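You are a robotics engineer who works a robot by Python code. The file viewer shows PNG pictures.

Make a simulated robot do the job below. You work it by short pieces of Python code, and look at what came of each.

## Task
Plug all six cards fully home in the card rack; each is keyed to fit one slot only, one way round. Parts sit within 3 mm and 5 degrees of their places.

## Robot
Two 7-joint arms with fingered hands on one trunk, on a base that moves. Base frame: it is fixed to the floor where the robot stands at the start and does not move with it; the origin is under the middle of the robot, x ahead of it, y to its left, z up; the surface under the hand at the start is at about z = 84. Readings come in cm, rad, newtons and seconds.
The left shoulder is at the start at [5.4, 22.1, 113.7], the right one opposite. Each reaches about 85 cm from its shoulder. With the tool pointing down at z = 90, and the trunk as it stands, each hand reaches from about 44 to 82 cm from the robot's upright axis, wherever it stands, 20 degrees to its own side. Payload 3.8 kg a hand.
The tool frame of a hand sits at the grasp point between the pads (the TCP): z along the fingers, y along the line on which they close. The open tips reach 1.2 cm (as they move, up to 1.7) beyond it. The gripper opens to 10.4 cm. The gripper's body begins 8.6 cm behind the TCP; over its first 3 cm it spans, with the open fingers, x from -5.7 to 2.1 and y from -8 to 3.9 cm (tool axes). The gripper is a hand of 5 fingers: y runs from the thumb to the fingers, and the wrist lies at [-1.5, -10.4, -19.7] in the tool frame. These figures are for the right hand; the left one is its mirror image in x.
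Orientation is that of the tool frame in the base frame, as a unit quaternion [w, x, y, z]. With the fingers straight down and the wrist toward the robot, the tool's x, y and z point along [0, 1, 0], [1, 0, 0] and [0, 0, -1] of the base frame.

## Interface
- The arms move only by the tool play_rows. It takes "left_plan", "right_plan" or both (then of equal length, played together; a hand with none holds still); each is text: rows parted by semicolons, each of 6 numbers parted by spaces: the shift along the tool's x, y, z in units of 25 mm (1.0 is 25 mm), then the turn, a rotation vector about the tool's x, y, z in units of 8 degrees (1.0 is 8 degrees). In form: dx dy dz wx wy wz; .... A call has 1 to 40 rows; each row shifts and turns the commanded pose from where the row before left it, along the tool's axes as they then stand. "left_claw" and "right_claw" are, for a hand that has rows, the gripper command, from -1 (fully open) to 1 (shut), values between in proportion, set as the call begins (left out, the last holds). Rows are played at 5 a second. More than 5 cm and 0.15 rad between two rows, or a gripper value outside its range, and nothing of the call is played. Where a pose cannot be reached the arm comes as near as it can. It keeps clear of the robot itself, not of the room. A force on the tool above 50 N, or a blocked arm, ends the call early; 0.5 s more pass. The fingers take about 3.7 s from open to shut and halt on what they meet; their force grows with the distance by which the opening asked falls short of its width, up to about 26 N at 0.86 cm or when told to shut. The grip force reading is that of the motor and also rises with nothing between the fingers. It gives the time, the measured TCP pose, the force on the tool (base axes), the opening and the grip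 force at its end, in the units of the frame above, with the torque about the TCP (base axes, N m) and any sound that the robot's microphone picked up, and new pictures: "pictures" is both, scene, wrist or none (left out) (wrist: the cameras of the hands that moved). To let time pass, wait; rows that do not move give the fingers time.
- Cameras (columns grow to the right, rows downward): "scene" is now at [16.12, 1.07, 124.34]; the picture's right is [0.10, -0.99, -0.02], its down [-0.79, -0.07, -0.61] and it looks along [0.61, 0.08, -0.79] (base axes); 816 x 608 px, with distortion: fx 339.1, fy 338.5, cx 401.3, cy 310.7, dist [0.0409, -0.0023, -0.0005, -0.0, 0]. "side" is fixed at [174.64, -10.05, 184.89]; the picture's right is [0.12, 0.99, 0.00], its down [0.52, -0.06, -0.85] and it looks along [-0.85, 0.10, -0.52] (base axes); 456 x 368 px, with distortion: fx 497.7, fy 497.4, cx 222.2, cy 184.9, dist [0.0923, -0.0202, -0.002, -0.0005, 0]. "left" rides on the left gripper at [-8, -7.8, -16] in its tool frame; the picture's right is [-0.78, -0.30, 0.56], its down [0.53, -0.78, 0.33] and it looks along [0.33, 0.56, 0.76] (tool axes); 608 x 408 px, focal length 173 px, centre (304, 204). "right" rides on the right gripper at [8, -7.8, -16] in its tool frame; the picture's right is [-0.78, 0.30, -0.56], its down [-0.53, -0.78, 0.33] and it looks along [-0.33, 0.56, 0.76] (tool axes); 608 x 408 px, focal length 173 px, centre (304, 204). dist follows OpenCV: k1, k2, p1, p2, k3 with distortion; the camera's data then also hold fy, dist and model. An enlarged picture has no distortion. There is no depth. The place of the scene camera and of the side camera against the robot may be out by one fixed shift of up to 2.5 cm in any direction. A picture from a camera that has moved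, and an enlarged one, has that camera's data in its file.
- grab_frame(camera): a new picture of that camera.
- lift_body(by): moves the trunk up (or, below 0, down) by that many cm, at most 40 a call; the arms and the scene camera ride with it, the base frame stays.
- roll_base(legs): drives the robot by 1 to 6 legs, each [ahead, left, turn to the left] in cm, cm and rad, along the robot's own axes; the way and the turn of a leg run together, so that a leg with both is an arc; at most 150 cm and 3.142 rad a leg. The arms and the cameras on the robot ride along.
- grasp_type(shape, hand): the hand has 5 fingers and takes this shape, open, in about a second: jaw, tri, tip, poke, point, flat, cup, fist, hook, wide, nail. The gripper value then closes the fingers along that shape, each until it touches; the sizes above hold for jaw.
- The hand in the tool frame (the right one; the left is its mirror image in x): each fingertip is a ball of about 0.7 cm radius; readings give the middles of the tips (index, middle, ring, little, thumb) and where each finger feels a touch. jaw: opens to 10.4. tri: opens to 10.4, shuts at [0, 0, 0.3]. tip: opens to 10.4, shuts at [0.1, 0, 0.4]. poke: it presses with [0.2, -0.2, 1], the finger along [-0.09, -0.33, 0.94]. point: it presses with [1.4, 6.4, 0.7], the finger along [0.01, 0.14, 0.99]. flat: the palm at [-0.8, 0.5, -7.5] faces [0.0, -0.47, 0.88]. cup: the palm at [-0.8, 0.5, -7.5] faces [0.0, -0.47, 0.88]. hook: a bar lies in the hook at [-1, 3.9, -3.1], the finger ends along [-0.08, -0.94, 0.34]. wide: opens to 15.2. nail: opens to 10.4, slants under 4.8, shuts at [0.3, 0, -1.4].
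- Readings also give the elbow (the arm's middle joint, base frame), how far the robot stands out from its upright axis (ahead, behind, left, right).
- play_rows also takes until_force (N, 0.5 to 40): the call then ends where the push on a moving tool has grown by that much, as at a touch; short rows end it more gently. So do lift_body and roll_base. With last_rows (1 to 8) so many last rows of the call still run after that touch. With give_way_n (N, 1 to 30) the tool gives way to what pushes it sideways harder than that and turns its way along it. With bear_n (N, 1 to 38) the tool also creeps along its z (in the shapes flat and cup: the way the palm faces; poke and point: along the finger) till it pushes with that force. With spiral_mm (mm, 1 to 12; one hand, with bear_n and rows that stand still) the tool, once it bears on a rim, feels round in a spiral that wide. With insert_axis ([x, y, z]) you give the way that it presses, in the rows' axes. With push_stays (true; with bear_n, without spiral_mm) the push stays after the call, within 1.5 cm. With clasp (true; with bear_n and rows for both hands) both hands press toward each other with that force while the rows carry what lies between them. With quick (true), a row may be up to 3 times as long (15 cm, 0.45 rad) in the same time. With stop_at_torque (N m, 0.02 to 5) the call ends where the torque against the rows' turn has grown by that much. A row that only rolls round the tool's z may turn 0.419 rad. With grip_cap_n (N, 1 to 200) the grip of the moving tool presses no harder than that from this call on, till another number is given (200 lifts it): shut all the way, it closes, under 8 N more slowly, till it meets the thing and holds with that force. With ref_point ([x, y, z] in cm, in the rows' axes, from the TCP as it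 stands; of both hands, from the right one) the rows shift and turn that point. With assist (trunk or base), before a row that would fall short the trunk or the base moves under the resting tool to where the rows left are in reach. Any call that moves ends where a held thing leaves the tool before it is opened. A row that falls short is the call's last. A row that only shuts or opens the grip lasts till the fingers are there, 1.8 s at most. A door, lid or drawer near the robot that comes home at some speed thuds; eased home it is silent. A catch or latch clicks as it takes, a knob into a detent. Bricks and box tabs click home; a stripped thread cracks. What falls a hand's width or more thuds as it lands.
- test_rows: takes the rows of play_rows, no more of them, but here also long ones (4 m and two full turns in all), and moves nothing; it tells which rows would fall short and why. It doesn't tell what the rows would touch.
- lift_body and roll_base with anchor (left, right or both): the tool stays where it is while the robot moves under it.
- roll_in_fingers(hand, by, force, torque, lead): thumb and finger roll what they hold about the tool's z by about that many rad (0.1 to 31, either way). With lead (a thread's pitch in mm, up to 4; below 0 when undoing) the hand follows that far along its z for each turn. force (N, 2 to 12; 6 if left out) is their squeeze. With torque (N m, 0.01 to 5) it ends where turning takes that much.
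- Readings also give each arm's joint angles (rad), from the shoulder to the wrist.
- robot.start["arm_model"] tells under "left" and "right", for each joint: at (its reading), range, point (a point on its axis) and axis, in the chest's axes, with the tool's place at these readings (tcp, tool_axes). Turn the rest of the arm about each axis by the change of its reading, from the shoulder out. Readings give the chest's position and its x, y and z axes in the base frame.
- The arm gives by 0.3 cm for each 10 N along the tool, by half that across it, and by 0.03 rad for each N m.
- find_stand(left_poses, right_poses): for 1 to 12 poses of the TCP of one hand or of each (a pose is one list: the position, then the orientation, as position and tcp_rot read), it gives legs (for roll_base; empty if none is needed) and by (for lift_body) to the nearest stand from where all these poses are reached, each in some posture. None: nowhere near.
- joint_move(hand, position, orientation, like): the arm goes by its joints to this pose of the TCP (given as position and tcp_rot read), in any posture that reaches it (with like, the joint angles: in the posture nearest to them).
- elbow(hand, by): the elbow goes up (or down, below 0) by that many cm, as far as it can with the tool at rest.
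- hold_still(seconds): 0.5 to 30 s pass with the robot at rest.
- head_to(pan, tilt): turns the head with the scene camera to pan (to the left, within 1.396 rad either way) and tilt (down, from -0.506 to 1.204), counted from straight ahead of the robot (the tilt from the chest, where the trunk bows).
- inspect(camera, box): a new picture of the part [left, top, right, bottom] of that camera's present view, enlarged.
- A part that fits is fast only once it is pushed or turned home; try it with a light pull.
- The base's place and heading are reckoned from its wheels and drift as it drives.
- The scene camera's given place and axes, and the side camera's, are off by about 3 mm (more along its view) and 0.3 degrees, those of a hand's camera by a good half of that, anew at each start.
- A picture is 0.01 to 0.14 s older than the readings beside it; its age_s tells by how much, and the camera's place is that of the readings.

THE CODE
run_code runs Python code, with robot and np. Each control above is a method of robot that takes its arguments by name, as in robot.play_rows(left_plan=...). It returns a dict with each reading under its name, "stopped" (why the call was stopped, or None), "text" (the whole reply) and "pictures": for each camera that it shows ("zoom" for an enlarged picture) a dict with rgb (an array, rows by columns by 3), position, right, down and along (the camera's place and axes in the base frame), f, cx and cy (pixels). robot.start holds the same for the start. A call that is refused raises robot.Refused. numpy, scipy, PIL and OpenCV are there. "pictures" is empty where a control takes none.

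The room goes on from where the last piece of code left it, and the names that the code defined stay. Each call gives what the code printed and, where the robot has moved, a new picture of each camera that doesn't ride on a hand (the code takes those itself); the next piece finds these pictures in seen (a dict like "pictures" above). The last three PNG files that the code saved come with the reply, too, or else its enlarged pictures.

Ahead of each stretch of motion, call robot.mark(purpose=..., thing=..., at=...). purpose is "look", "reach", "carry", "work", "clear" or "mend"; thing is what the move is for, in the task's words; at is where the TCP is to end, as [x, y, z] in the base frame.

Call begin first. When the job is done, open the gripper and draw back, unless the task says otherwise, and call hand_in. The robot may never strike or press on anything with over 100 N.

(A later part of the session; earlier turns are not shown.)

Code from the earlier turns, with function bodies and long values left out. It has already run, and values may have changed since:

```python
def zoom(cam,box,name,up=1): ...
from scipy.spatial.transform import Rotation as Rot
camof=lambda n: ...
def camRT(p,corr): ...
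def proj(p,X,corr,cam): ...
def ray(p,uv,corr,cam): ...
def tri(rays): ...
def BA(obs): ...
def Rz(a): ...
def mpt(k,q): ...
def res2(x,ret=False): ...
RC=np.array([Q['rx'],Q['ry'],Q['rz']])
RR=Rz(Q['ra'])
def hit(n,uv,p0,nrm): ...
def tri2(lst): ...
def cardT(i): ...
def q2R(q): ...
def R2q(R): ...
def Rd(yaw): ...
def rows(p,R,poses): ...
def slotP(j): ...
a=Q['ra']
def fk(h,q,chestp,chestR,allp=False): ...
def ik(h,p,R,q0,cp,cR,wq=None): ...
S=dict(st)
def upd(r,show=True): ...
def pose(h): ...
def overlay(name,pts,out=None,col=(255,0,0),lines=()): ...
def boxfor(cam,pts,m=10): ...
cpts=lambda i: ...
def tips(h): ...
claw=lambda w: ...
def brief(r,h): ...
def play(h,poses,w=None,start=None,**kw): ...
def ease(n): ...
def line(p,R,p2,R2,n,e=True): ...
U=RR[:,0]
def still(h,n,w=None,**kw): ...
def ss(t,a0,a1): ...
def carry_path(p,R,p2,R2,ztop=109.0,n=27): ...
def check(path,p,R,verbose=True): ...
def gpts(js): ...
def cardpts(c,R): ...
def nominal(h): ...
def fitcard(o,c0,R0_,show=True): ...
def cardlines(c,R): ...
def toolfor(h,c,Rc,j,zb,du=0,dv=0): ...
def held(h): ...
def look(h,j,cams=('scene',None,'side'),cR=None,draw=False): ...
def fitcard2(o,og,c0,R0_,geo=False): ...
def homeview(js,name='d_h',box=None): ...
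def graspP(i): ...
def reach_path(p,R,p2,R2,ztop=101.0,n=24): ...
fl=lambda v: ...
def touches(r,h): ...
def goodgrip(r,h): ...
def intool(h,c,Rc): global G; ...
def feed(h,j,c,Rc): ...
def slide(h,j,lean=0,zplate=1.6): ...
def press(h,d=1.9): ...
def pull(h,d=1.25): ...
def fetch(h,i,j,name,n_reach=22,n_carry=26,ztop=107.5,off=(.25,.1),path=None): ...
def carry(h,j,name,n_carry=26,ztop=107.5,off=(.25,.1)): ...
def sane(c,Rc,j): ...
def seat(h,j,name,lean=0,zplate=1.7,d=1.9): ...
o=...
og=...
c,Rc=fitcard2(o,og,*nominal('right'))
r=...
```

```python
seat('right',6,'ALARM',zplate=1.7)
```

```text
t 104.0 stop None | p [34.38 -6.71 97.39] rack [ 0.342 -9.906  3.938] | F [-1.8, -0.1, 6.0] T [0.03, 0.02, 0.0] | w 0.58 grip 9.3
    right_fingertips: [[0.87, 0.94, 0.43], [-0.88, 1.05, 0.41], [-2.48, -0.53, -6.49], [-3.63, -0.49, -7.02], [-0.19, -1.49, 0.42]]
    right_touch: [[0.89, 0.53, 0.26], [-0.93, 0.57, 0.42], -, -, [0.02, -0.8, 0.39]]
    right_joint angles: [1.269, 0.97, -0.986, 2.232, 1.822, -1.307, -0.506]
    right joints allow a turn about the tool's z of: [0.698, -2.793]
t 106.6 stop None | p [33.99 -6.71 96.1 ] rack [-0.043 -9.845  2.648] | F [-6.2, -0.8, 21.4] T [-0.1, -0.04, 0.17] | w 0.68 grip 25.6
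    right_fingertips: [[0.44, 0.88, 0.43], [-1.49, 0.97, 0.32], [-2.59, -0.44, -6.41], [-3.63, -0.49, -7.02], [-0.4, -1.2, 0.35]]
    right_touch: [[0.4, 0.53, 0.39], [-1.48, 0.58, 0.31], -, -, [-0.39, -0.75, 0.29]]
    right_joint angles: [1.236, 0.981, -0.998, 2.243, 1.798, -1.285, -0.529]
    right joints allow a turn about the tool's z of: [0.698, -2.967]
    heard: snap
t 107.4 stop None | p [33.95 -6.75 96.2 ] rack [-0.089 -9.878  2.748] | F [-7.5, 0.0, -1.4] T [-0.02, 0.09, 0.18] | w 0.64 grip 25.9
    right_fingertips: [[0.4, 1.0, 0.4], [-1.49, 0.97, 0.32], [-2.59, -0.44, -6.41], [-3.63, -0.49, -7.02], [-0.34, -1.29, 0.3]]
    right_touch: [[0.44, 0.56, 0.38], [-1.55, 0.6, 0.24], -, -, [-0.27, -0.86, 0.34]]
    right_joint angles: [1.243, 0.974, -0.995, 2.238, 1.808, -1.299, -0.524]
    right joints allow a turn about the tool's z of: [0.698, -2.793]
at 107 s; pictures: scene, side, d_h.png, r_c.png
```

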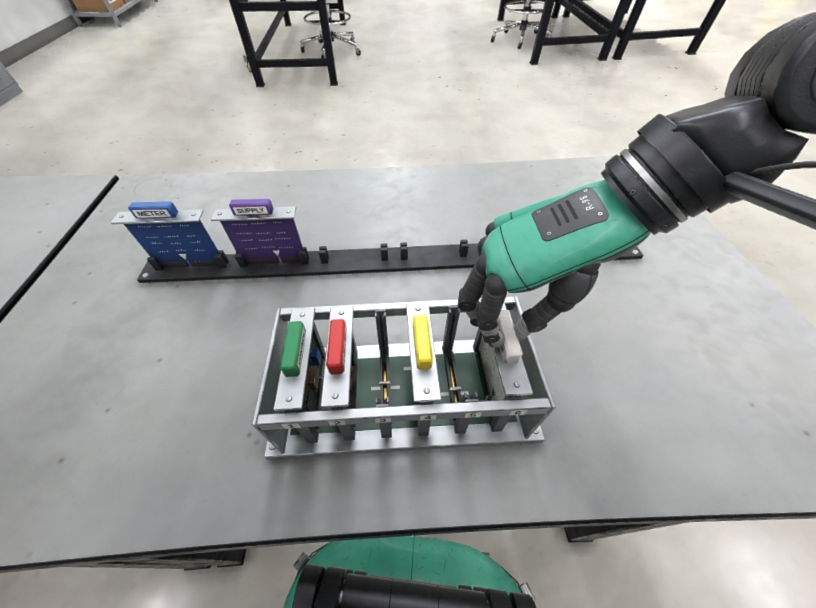

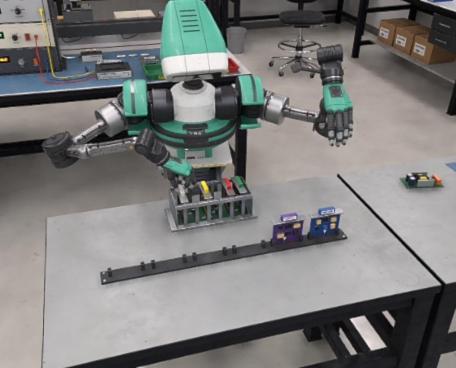

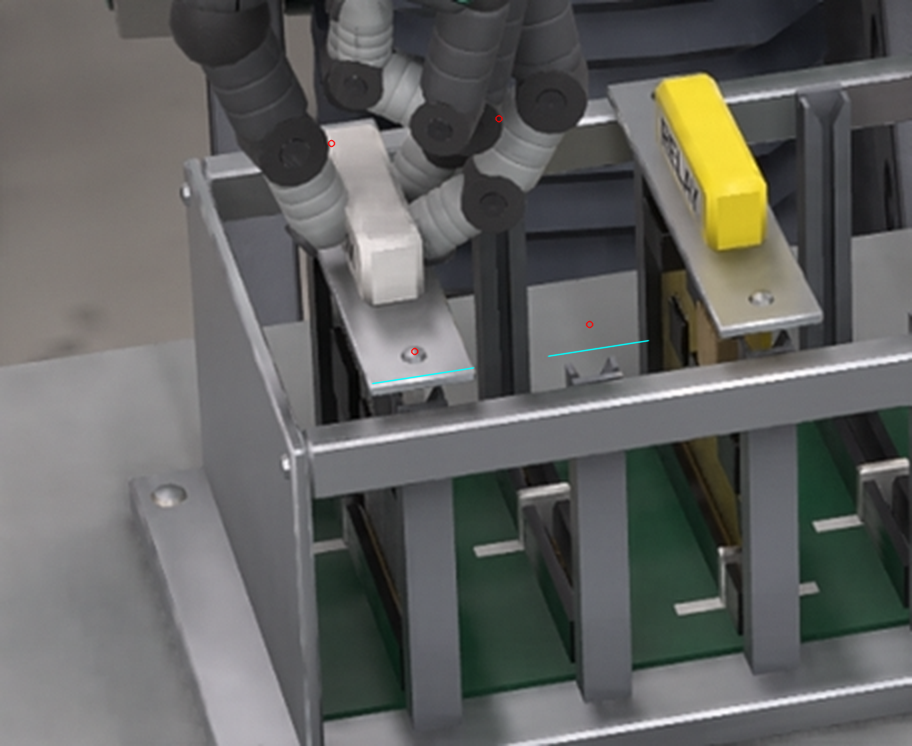

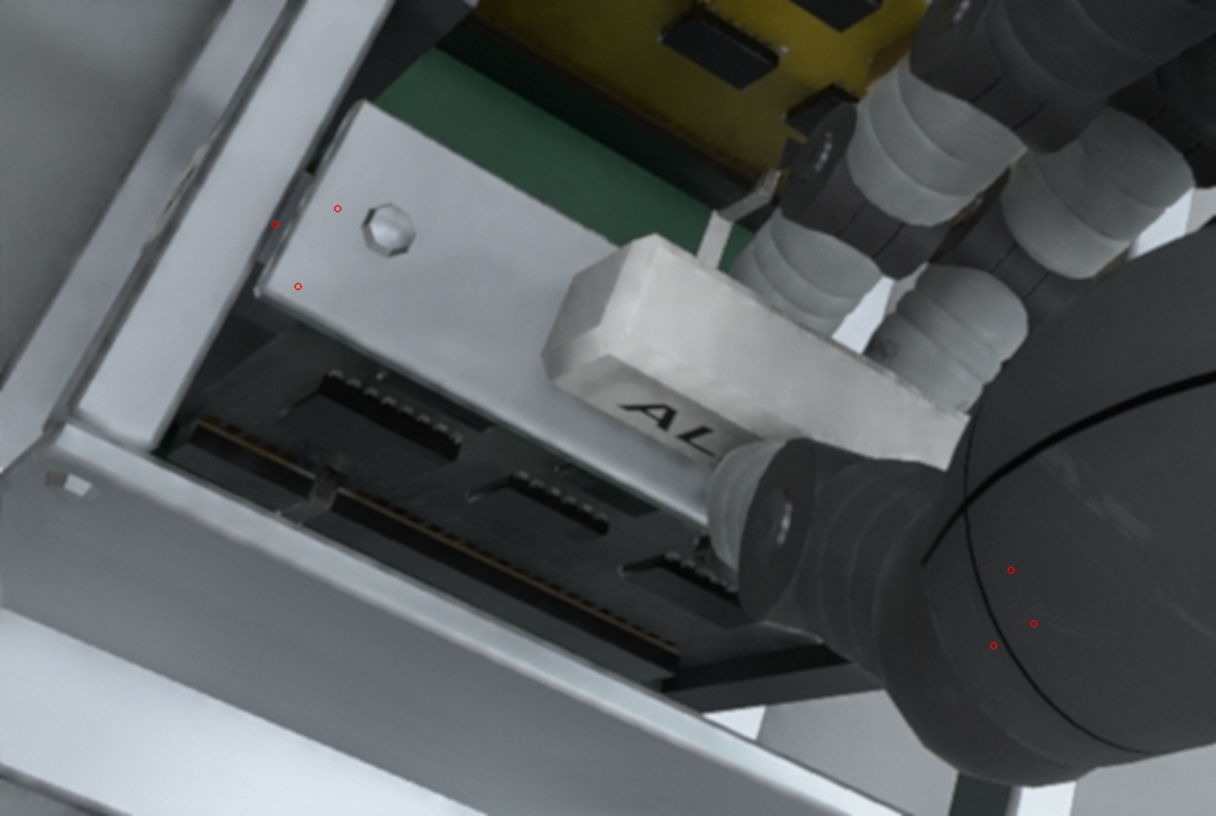

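```python
rest=np.array([43,-30,106.])
g=graspP(1)
def twopaths():
    n=20;pl,Rl=pose('left');pr,Rr=pose('right')
    wl=Rot.from_matrix(Rl.T@Rd(a)).as_rotvec();wr=Rot.from_matrix(Rr.T@Rd(np.radians(45))).as_rotvec()
    L=[];Rp=[]
    for t in np.arange(1,n+1)/n:
        L.append((np.r_[(pl+(g-pl)*ss(t,0,.6))[:2],pl[2]+(g[2]-pl[2])*ss(t,0,1)],Rl@Rot.from_rotvec(wl*ss(t,0,.6)).as_matrix()))
        Rp.append((np.r_[(pr+(rest-pr)*ss(t,.17,1))[:2],pr[2]+(rest[2]-pr[2])*ss(t,0,.45)],Rr@Rot.from_rotvec(wr*ss(t,.2,1)).as_matrix()))
    check(L,pl,Rl,False);check(Rp,pr,Rr,False)
    return dict(left_plan=rows(pl,Rl,L),right_plan=rows(pr,Rr,Rp))
t=robot.test_rows(**twopaths());print(t['text'])
if t['text'].startswith('every row'):
    robot.mark(purpose='clear',thing='ALARM card',at=fl(rest))
    r=still('right',1,1.9)
    robot.mark(purpose='reach',thing='METER card',at=fl(g))
    upd(robot.grasp_type(shape='tri',hand='left'),False)
    r=upd(robot.play_rows(**twopaths(),left_claw=claw(2.5),right_claw=-1),False);brief(r,'right');brief(r,'left')
    print('err',(pose('left')[0]-g)@RR,np.degrees(Rot.from_matrix(pose('left')[1]@Rd(a).T).as_rotvec()))
    zoom('left',boxfor('left',cpts(1)+[tips('left')[k] for k in (0,4)]),'l_b',2);overlay('l_b',cpts(1)+tips('left'))
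    zoom('side',boxfor('side',cpts(1)+tips('left'),5),'d_b',2);overlay('d_b',cpts(1)+tips('left'))
    zoom('scene',boxfor('scene',cpts(1)+tips('left'),15),'s_b');overlay('s_b',cpts(1)+tips('left'))
```

```text
every row is in reach
left fingertips at the last pose, as now bent (base frame): [[56.3, 38.3, 95.3], [56.2, 40.0, 95.2], [56.0, 41.7, 95.6], [55.5, 43.1, 97.5], [44.7, 37.1, 95.4]]
right fingertips at the last pose, as now bent (base frame): [[43.6, -29.0, 105.9], [44.9, -30.4, 106.0], [44.6, -32.1, 112.8], [45.3, -33.0, 113.3], [42.4, -31.1, 106.0]]
t 110.2 stop None | p [33.91 -6.75 96.16] rack [-0.128 -9.872  2.708] | F [0.2, -0.5, -0.5] T [-0.03, -0.03, -0.02] | w 2.04 grip 0.1
    right_mean force: [-0.03, 0.01, 0.45]
    right_fingertips: [[0.96, 1.59, 0.36], [-0.87, 1.59, 0.43], [-2.38, -0.73, -5.63], [-3.65, -0.89, -6.3], [0.01, -1.84, 0.3]]
    right_joint angles: [1.241, 0.972, -0.995, 2.234, 1.813, -1.306, -0.529]
    right joints allow a turn about the tool's z of: [0.698, -2.967]
t 115.7 stop None | p [ 42.97 -29.92 106.3 ] rack [  5.175 -34.178  12.848] | F [0.9, 0.4, -0.1] T [0.02, -0.01, -0.02] | w 10.03 grip 0.0
    right_fingertips: [[0.88, 5.83, 0.2], [-0.88, 5.91, 0.43], [-2.41, -0.68, -5.59], [-3.74, -0.78, -6.28], [-0.02, -6.0, 0.17]]
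    right_joint angles: [1.25, 1.571, -0.723, 2.059, 1.909, -1.264, -0.25]
    left joints allow a turn about the tool's z of: [3.316, -2.618]
    right joints allow a turn about the tool's z of: [1.571, -2.793]
t 115.7 stop None | p [50.3  37.99 95.6 ] rack [23.095 31.733  2.148] | F [-1.8, 0.4, -0.9] T [0.0, -0.02, 0.0] | w 2.5 grip 0.0
    left_fingertips: [[-0.85, 1.91, 0.41], [0.87, 1.99, 0.46], [2.49, -0.73, -5.47], [3.58, -0.91, -6.25], [0.01, -2.0, 0.28]]
    left_joint angles: [0.77, 1.485, -0.541, 2.03, 1.129, -1.164, 0.726]
    left joints allow a turn about the tool's z of: [3.316, -2.618]
    right joints allow a turn about the tool's z of: [1.571, -2.793]
err [-0.165  0.001  0.022] [ 0.013 -0.162 -0.289]
at 116 s; pictures: scene, side, l_b.png, d_b.png, s_b.png
```

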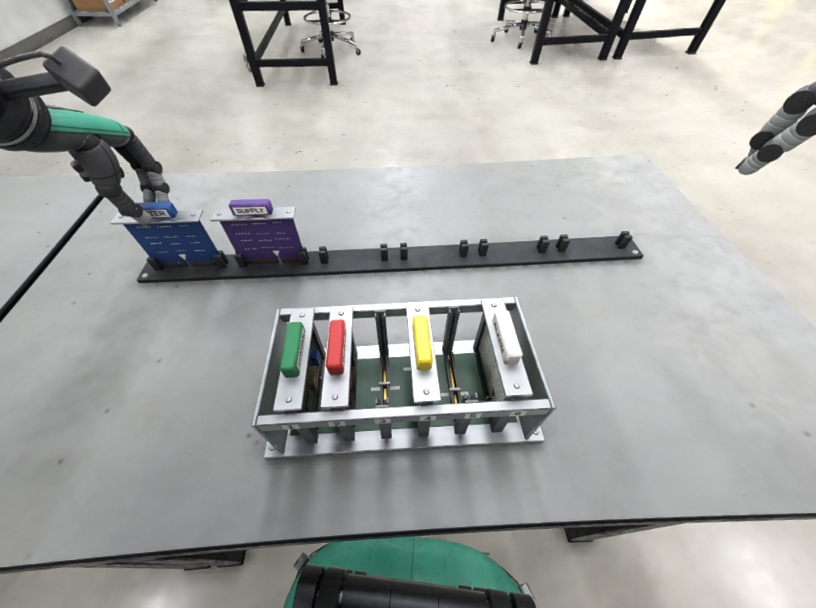

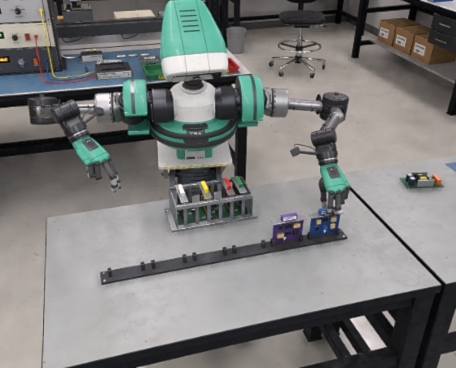

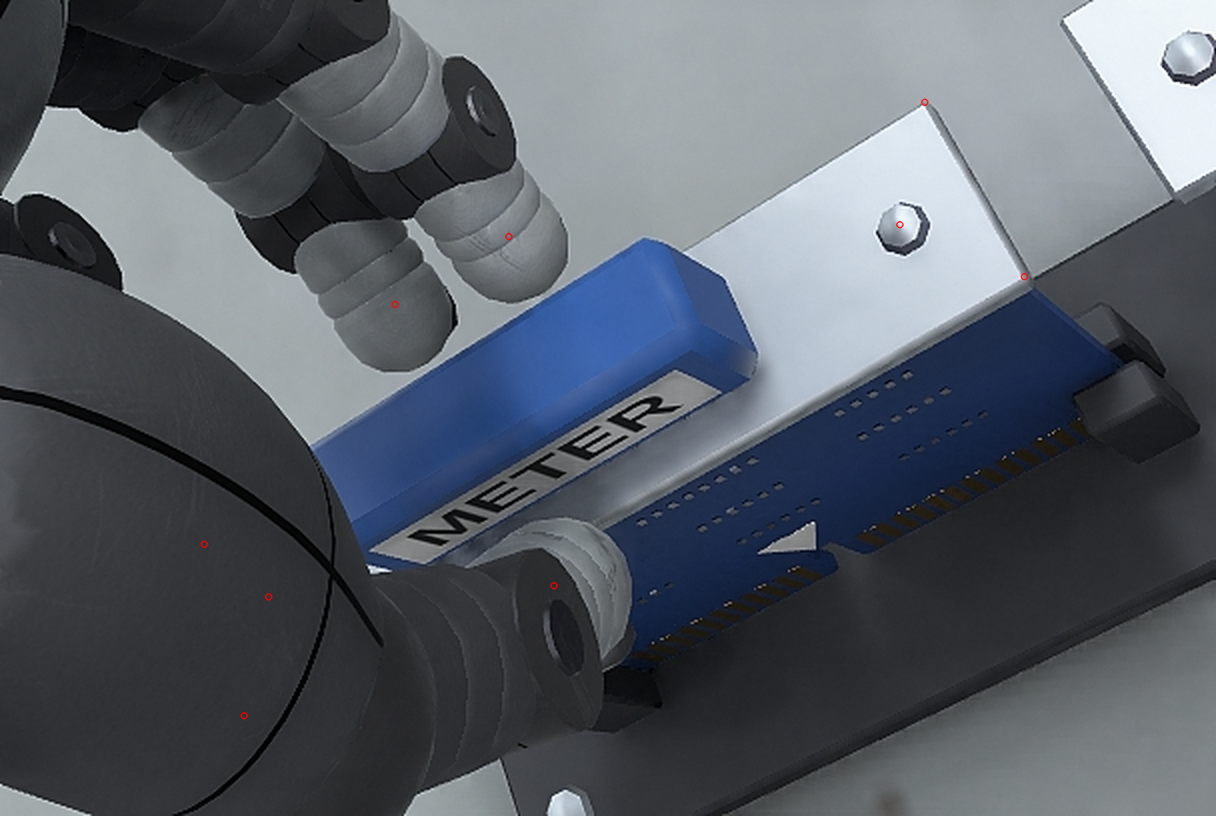

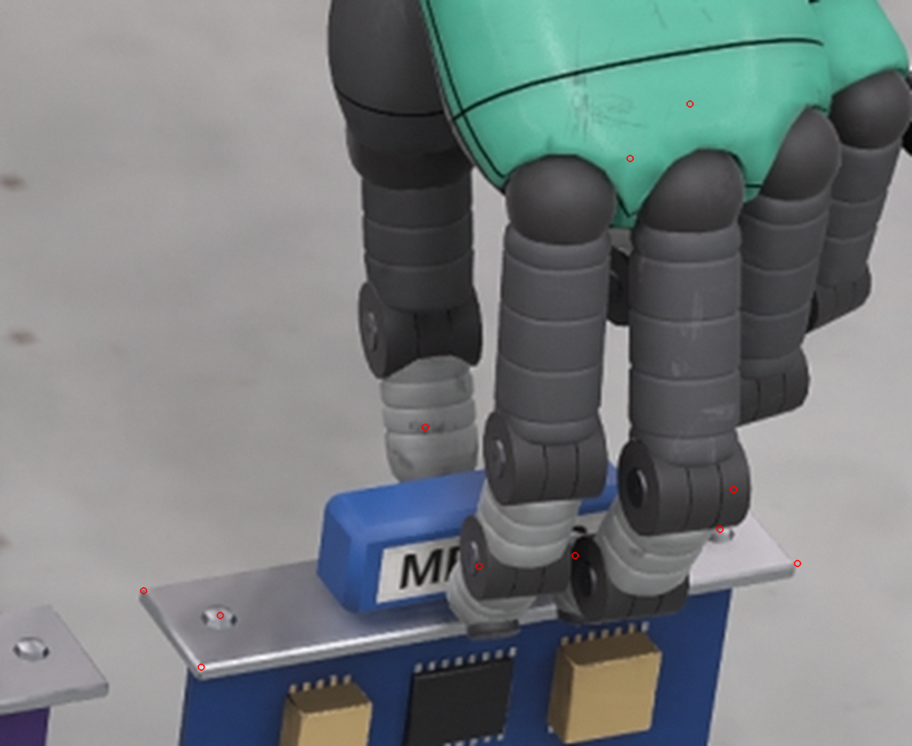

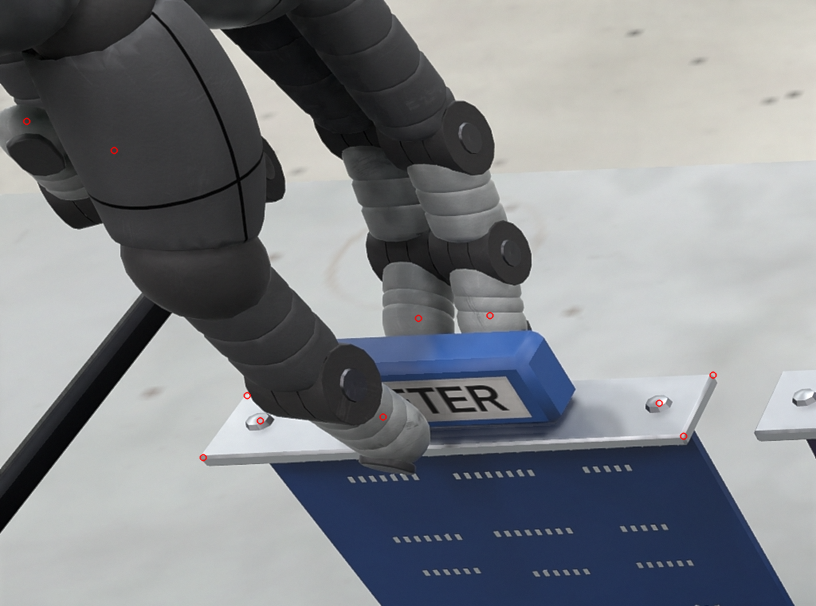

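```python
c,R=cardT(1);nv=(hit('l_b',(817,549),c-R[:,0]*.18,R[:,0])-c)@R;print('notch',nv)
path=carry_path(*pose('left'),slotP(3)+[0,0,12.1],Rd(a-np.pi/2),ztop=109,n=28)
t=robot.test_rows(left_plan=rows(*pose('left'),path));print(t['text'])
if 0.05<nv[1]<.6 and t['text'].startswith('every row'):
    carry('left',3,'METER',n_carry=28,ztop=109,off=(0.1,0))
```

```text
notch [-0.18   0.449 -8.286]
every row is in reach
left fingertips at the last pose, as now bent (base frame): [[31.8, 3.0, 105.2], [33.6, 3.2, 105.2], [34.7, 6.1, 111.1], [35.8, 6.5, 111.8], [32.1, 7.0, 105.3]]
t 117.5 stop None | p [50.32 37.99 95.59] rack [23.115 31.73   2.138] | F [0.6, -0.6, -0.6] T [0.0, -0.02, 0.02] | w 0.98 grip 8.9
    left_mean force: [0.1, -0.08, 0.07]
    left_fingertips: [[-0.93, 1.19, 0.37], [0.73, 1.11, 0.41], [2.41, -0.64, -6.3], [3.54, -0.71, -6.83], [0.02, -1.32, 0.32]]
    left_touch: [[-0.9, 0.64, 0.36], [0.83, 0.58, 0.4], -, -, [-0.01, -0.76, 0.31]]
    left_joint angles: [0.77, 1.487, -0.541, 2.03, 1.129, -1.164, 0.728]
    left joints allow a turn about the tool's z of: [3.316, -2.618]
t 123.6 stop None | p [ 32.54   4.99 105.6 ] rack [ 0.366  1.938 12.148] | F [0.6, -0.2, -1.7] T [0.01, 0.01, 0.03] | w 0.83 grip 9.5
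    left_fingertips: [[-0.93, 1.19, 0.37], [0.73, 1.11, 0.41], [2.52, -0.35, -6.58], [3.67, -0.51, -7.12], [0.02, -1.32, 0.32]]
    left_touch: [[-0.91, 0.63, 0.43], [0.81, 0.56, 0.35], -, -, [0.04, -0.77, 0.33]]
    left_joint angles: [1.234, 0.763, -0.651, 2.33, 1.679, -1.566, 0.026]
    left joints allow a turn about the tool's z of: [3.142, -0.698]
at 124 s; pictures: scene, side, s_c.png, l_c.png, d_c.png
```

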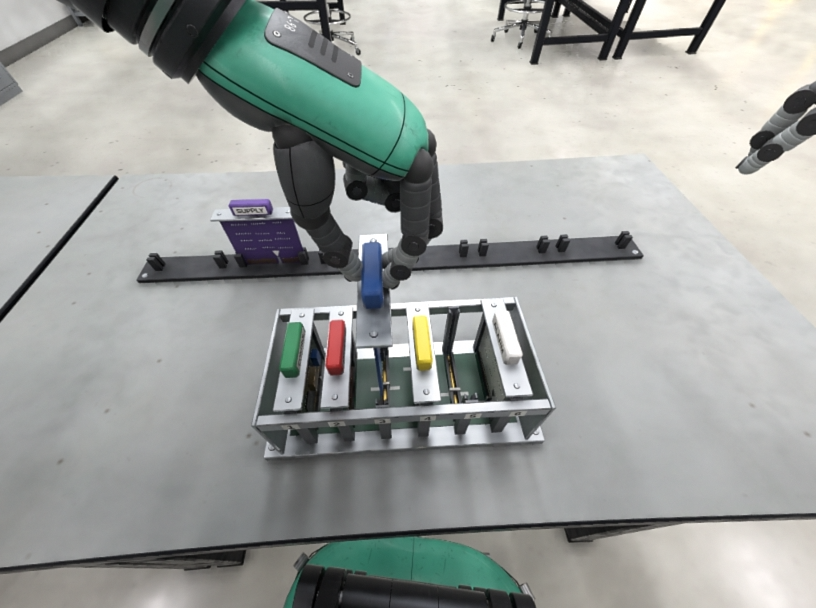

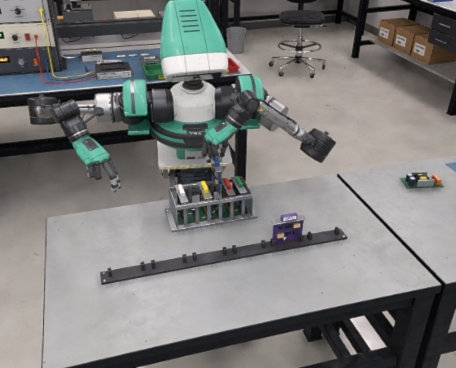

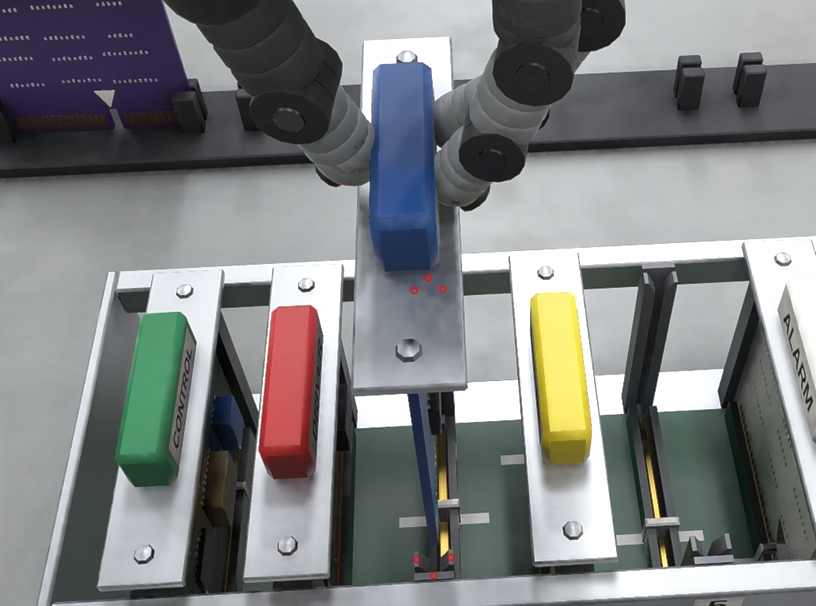

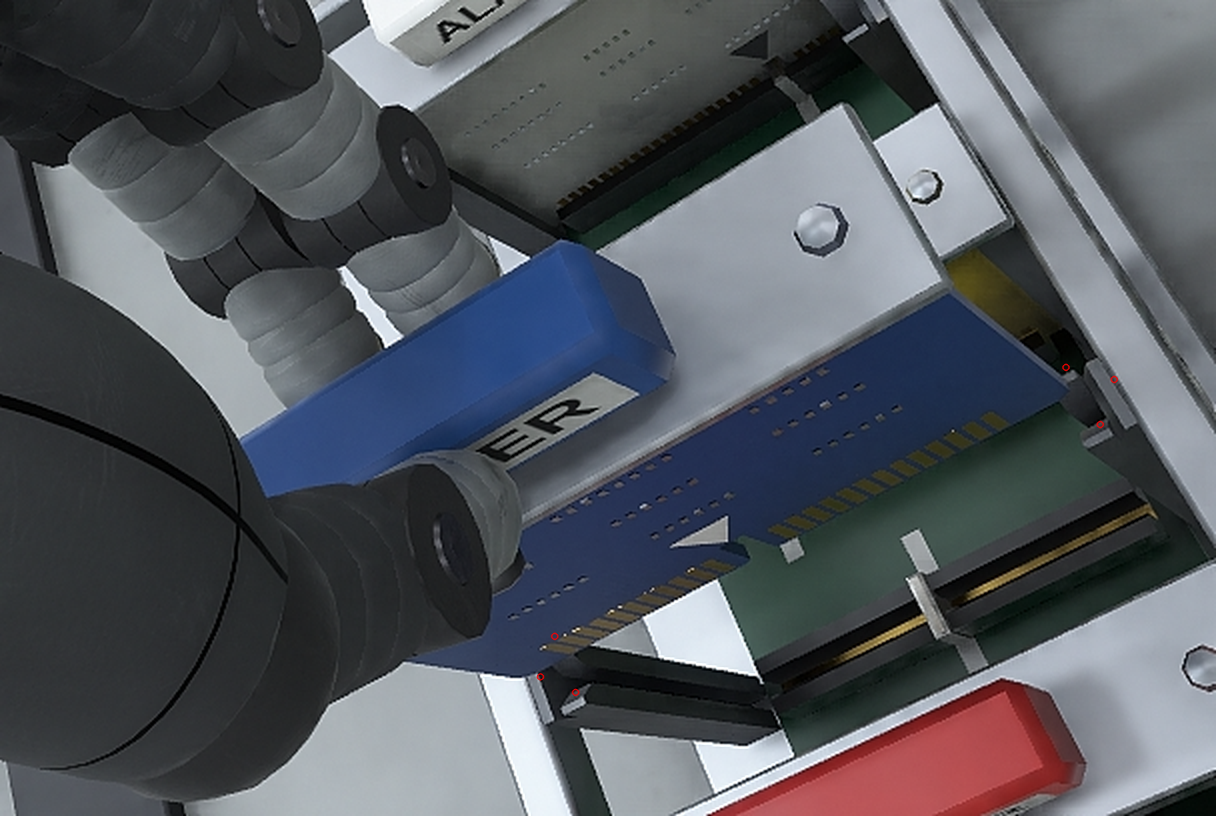

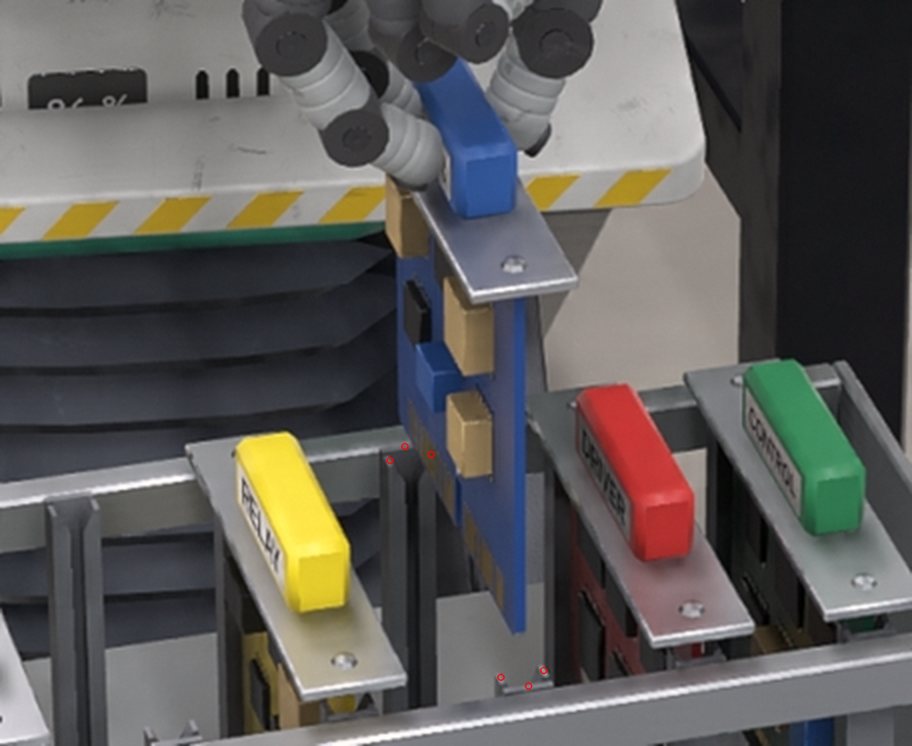

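```python
o={'l_c':{'sN':(820,229),'pNR':(843,102),'pNL':(944,283),'uNL':(1070,392),'uFL':(519,678)},
   's_c':{'sN':(408,349),'pNL':(353,387),'pNR':(466,384),'pFL':(363,41),'pFR':(451,37),'uNL':(430,545),'uNR':(439,545)},
   'd_c':{'sF':(514,264),'pFL':(577,279),'pFR':(469,293),'uFR':(514,633),'uFL':(525,631)}}
og={'l_c':{'gF3L':(575,703),'gN3L':(1096,436),'gN3B':(1110,393)},'s_c':{'gN3B':(434,576),'gN5B':(715,560),'gF5B':(658,266)},'d_c':{'gF3B':(526,688),'gF5B':(174,743)}}
c,Rc=fitcard2(o,og,*nominal('left'));intool('left',c,Rc)
print('notch',(hit('l_c',(728,543),c+Rc[:,1]*.13,Rc[:,1])-c)@Rc)
if sane(c,Rc,3): r=feed('left',3,c,Rc)
```

```text
rms 1.05 [(('d_c', 'pFR'), array([2.8, 1.3]))] geo [0. 0.]
l_c [ 0.024 -0.17  -0.011] [ 0.05   0.027 -0.022]
s_c [ 0.001  0.052 -0.007] [ 0.03   0.016 -0.012]
d_c [-0.027  0.036  0.024] [ 0.006  0.004 -0.001]
plate [ 0.021  1.963 10.437] rot deg [0.042 0.041 0.001]
bottom N [-4.986  1.97   0.911] F [5.014 1.971 0.904]
in tool [-0.344 -0.033  1.711] [ 0.27   0.023 -0.01 ]
notch [ 0.619  0.13  -8.4  ]
t 125.8 stop None | p [ 32.45   4.95 102.98] rack [0.27  1.912 9.528] | F [0.0, 0.3, -0.1] T [0.01, -0.02, 0.03] | w 0.83 grip 9.4
    left_fingertips: [[-0.93, 1.19, 0.37], [0.73, 1.11, 0.41], [2.52, -0.35, -6.58], [3.67, -0.51, -7.12], [0.02, -1.32, 0.32]]
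    left_touch: [[-0.84, 0.64, 0.47], [0.81, 0.7, 0.31], -, -, [-0.08, -0.82, 0.26]]
    left_joint angles: [1.173, 0.812, -0.686, 2.367, 1.634, -1.504, -0.007]
    left joints allow a turn about the tool's z of: [3.142, -0.349]
at 126 s; pictures: scene, side, s_c.png, l_c.png, d_c.png
```

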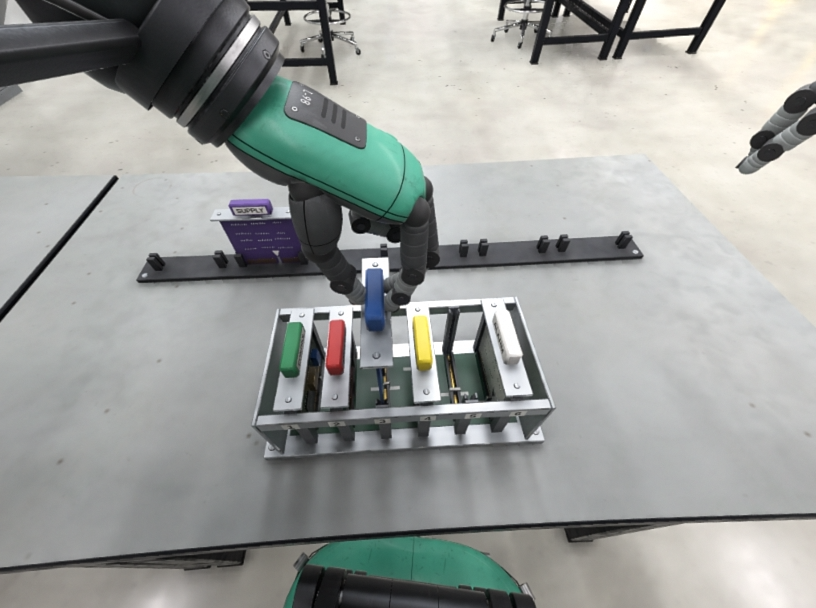

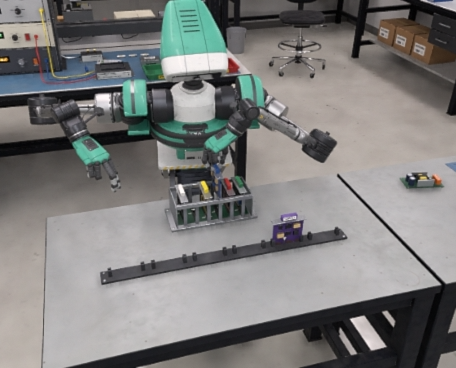

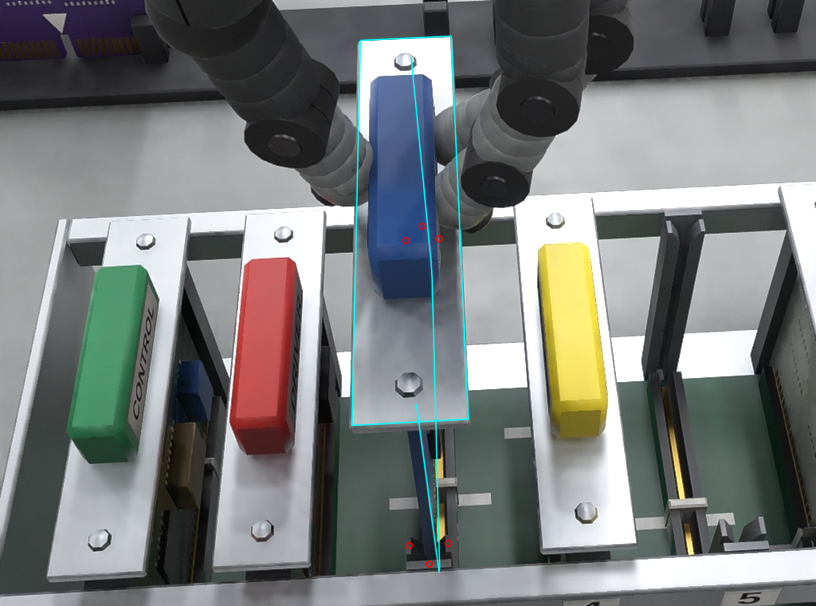

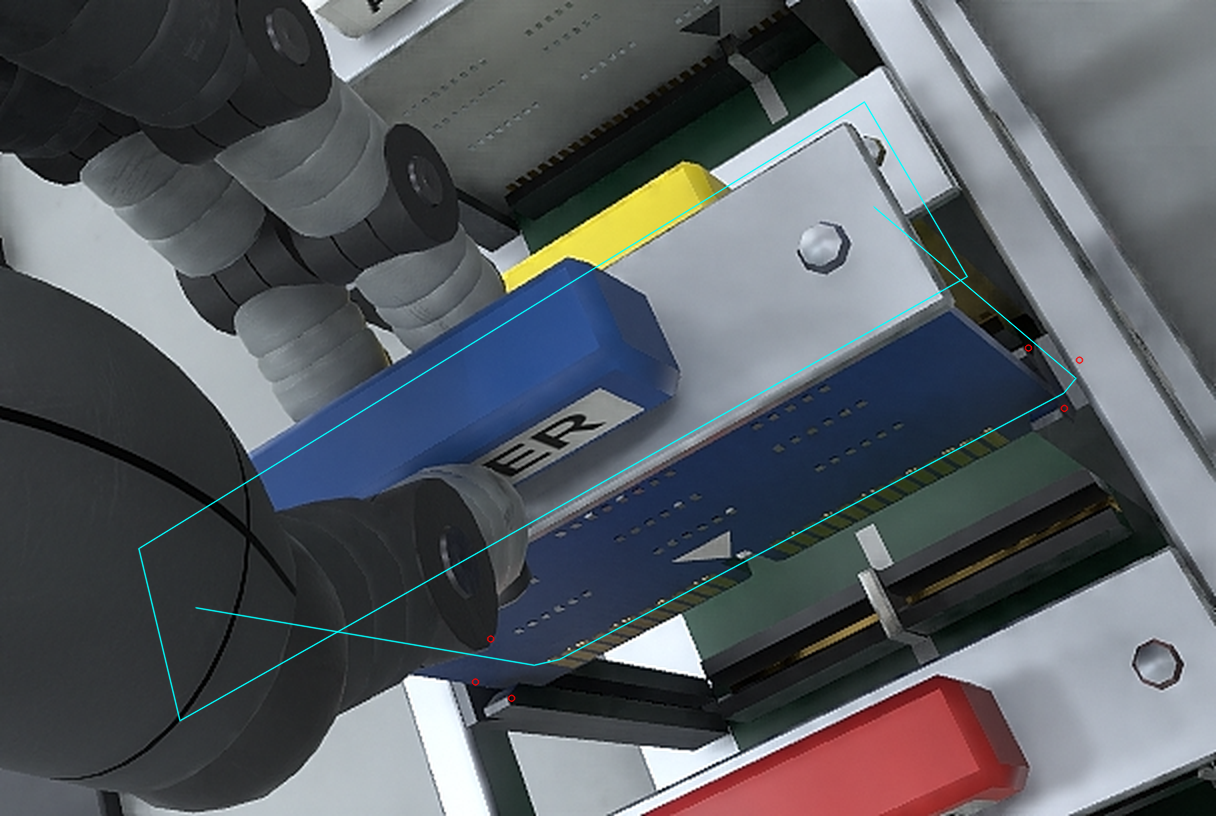

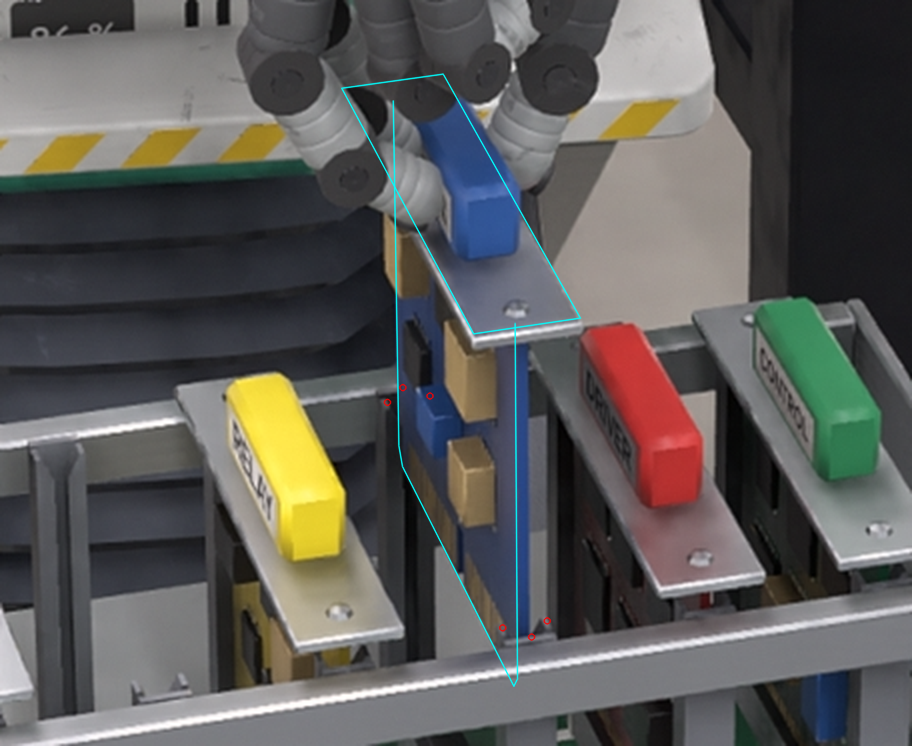

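```python
def slide_path(h,lean,zplate):
    p,R=pose(h);c,Rc=held(h)
    dz=(c-RC)[2]-zplate;piv=np.array([0,-.1,.35]);n=13;path=[]
    for t in np.arange(1,n+1)/n:
        R2=Rot.from_rotvec(U*np.radians(lean)*ss(t,.1,.9)).as_matrix()@R
        path.append((p+R@piv-R2@piv-[0,0,dz*t],R2))
    return path
cpn=np.array(S['chest position']);cRn=np.array(S['chest axes']).T
print(np.degrees(Rot.from_matrix(RR.T@pose('left')[1]@Rd(a-np.pi/2).T@RR).as_rotvec()))
print(ik('left',*pose('left'),np.array(S['left_joint angles']),cpn,cRn))
for lean in (-5,-7,-9):
    path=slide_path('left',lean,1.75);path.append((path[-1][0]-[0,0,2.1],path[-1][1]))
    print(lean,robot.test_rows(left_plan=rows(*pose('left'),path))['text'].split('\n')[0],ik('left',*path[-1],np.array(S['left_joint angles']),cpn,cRn))
```

```text
[-0.228  0.018  0.012]
(array([ 1.579,  1.015, -1.101,  2.369,  1.801, -1.217, -0.048]), np.float64(0.005103966520374075))
-5 every row is in reach (array([ 1.203,  1.107, -1.056,  2.442,  1.573, -1.04 , -0.169]), np.float64(0.01010713974712065))
-7 every row is in reach (array([ 1.132,  1.125, -0.999,  2.449,  1.578, -1.015, -0.201]), np.float64(0.010811752856953806))
-9 every row is in reach (array([ 1.117,  1.157, -1.   ,  2.455,  1.6  , -0.962, -0.235]), np.float64(0.01144166989048431))
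at 126 s; pictures: scene, side
```

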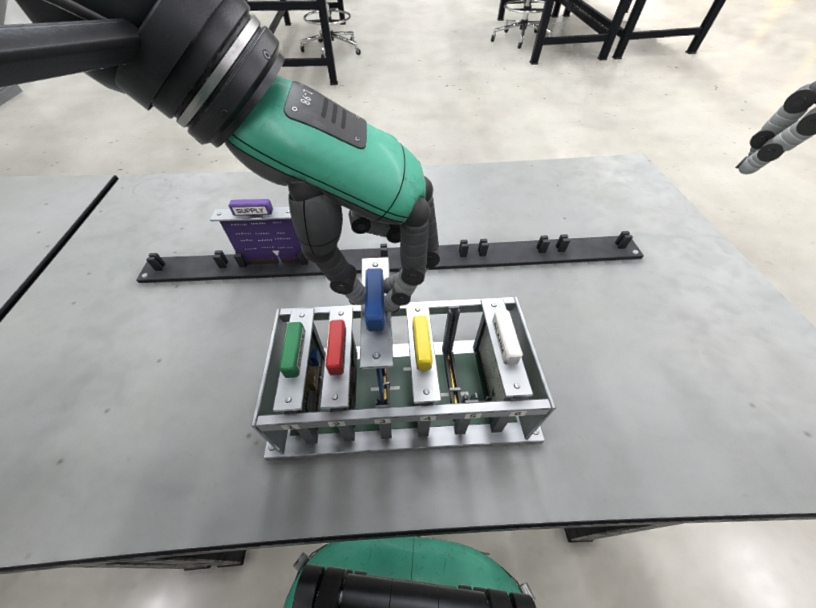

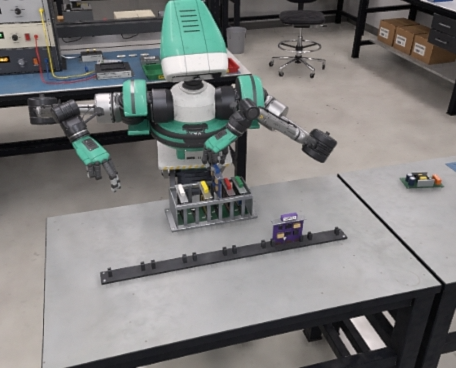

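```python
seat('left',3,'METER',lean=-8,zplate=1.75)
```

```text
t 128.8 stop None | p [32.31  5.09 97.15] rack [0.154 2.073 3.698] | F [0.1, 1.0, 5.2] T [0.09, -0.01, -0.03] | w 0.84 grip 8.5
    left_fingertips: [[-0.93, 1.19, 0.37], [0.82, 1.22, 0.4], [2.52, -0.35, -6.58], [3.67, -0.51, -7.12], [0.02, -1.32, 0.32]]
    left_touch: [[-0.9, 0.62, 0.39], [0.79, 0.7, 0.24], -, -, [0.03, -0.77, 0.38]]
    left_joint angles: [0.857, 0.986, -0.637, 2.456, 1.541, -1.222, -0.187]
    left joints allow a turn about the tool's z of: [3.316, -0.175]
t 131.1 stop None | p [32.25  5.06 95.91] rack [0.09  2.052 2.458] | F [-1.2, 3.2, 22.1] T [0.09, 0.02, -0.08] | w 0.91 grip 26.4
    left_fingertips: [[-0.7, 1.02, 0.44], [1.26, 1.11, 0.36], [2.49, -0.53, -6.61], [3.67, -0.51, -7.12], [0.26, -1.15, 0.23]]
    left_touch: [[-0.7, 0.6, 0.39], [1.2, 0.78, 0.33], -, -, [0.11, -0.68, 0.29]]
    left_joint angles: [0.819, 1.002, -0.648, 2.457, 1.518, -1.187, -0.216]
    left joints allow a turn about the tool's z of: [3.316, -0.175]
    heard: snap
t 132.2 stop None | p [32.31  5.17 95.99] rack [0.167 2.152 2.538] | F [-0.1, 1.0, -4.2] T [0.02, 0.0, -0.05] | w 0.82 grip 26.6
    left_fingertips: [[-0.7, 1.02, 0.44], [1.11, 1.08, 0.37], [2.49, -0.53, -6.61], [3.67, -0.51, -7.12], [0.17, -1.2, 0.15]]
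    left_touch: [[-0.63, 0.73, 0.26], [1.1, 0.7, 0.24], -, -, [0.08, -0.71, 0.34]]
    left_joint angles: [0.831, 0.995, -0.648, 2.457, 1.525, -1.204, -0.204]
    left joints allow a turn about the tool's z of: [3.316, 0.0]
at 132 s; pictures: scene, side, d_h.png, l_c.png
```

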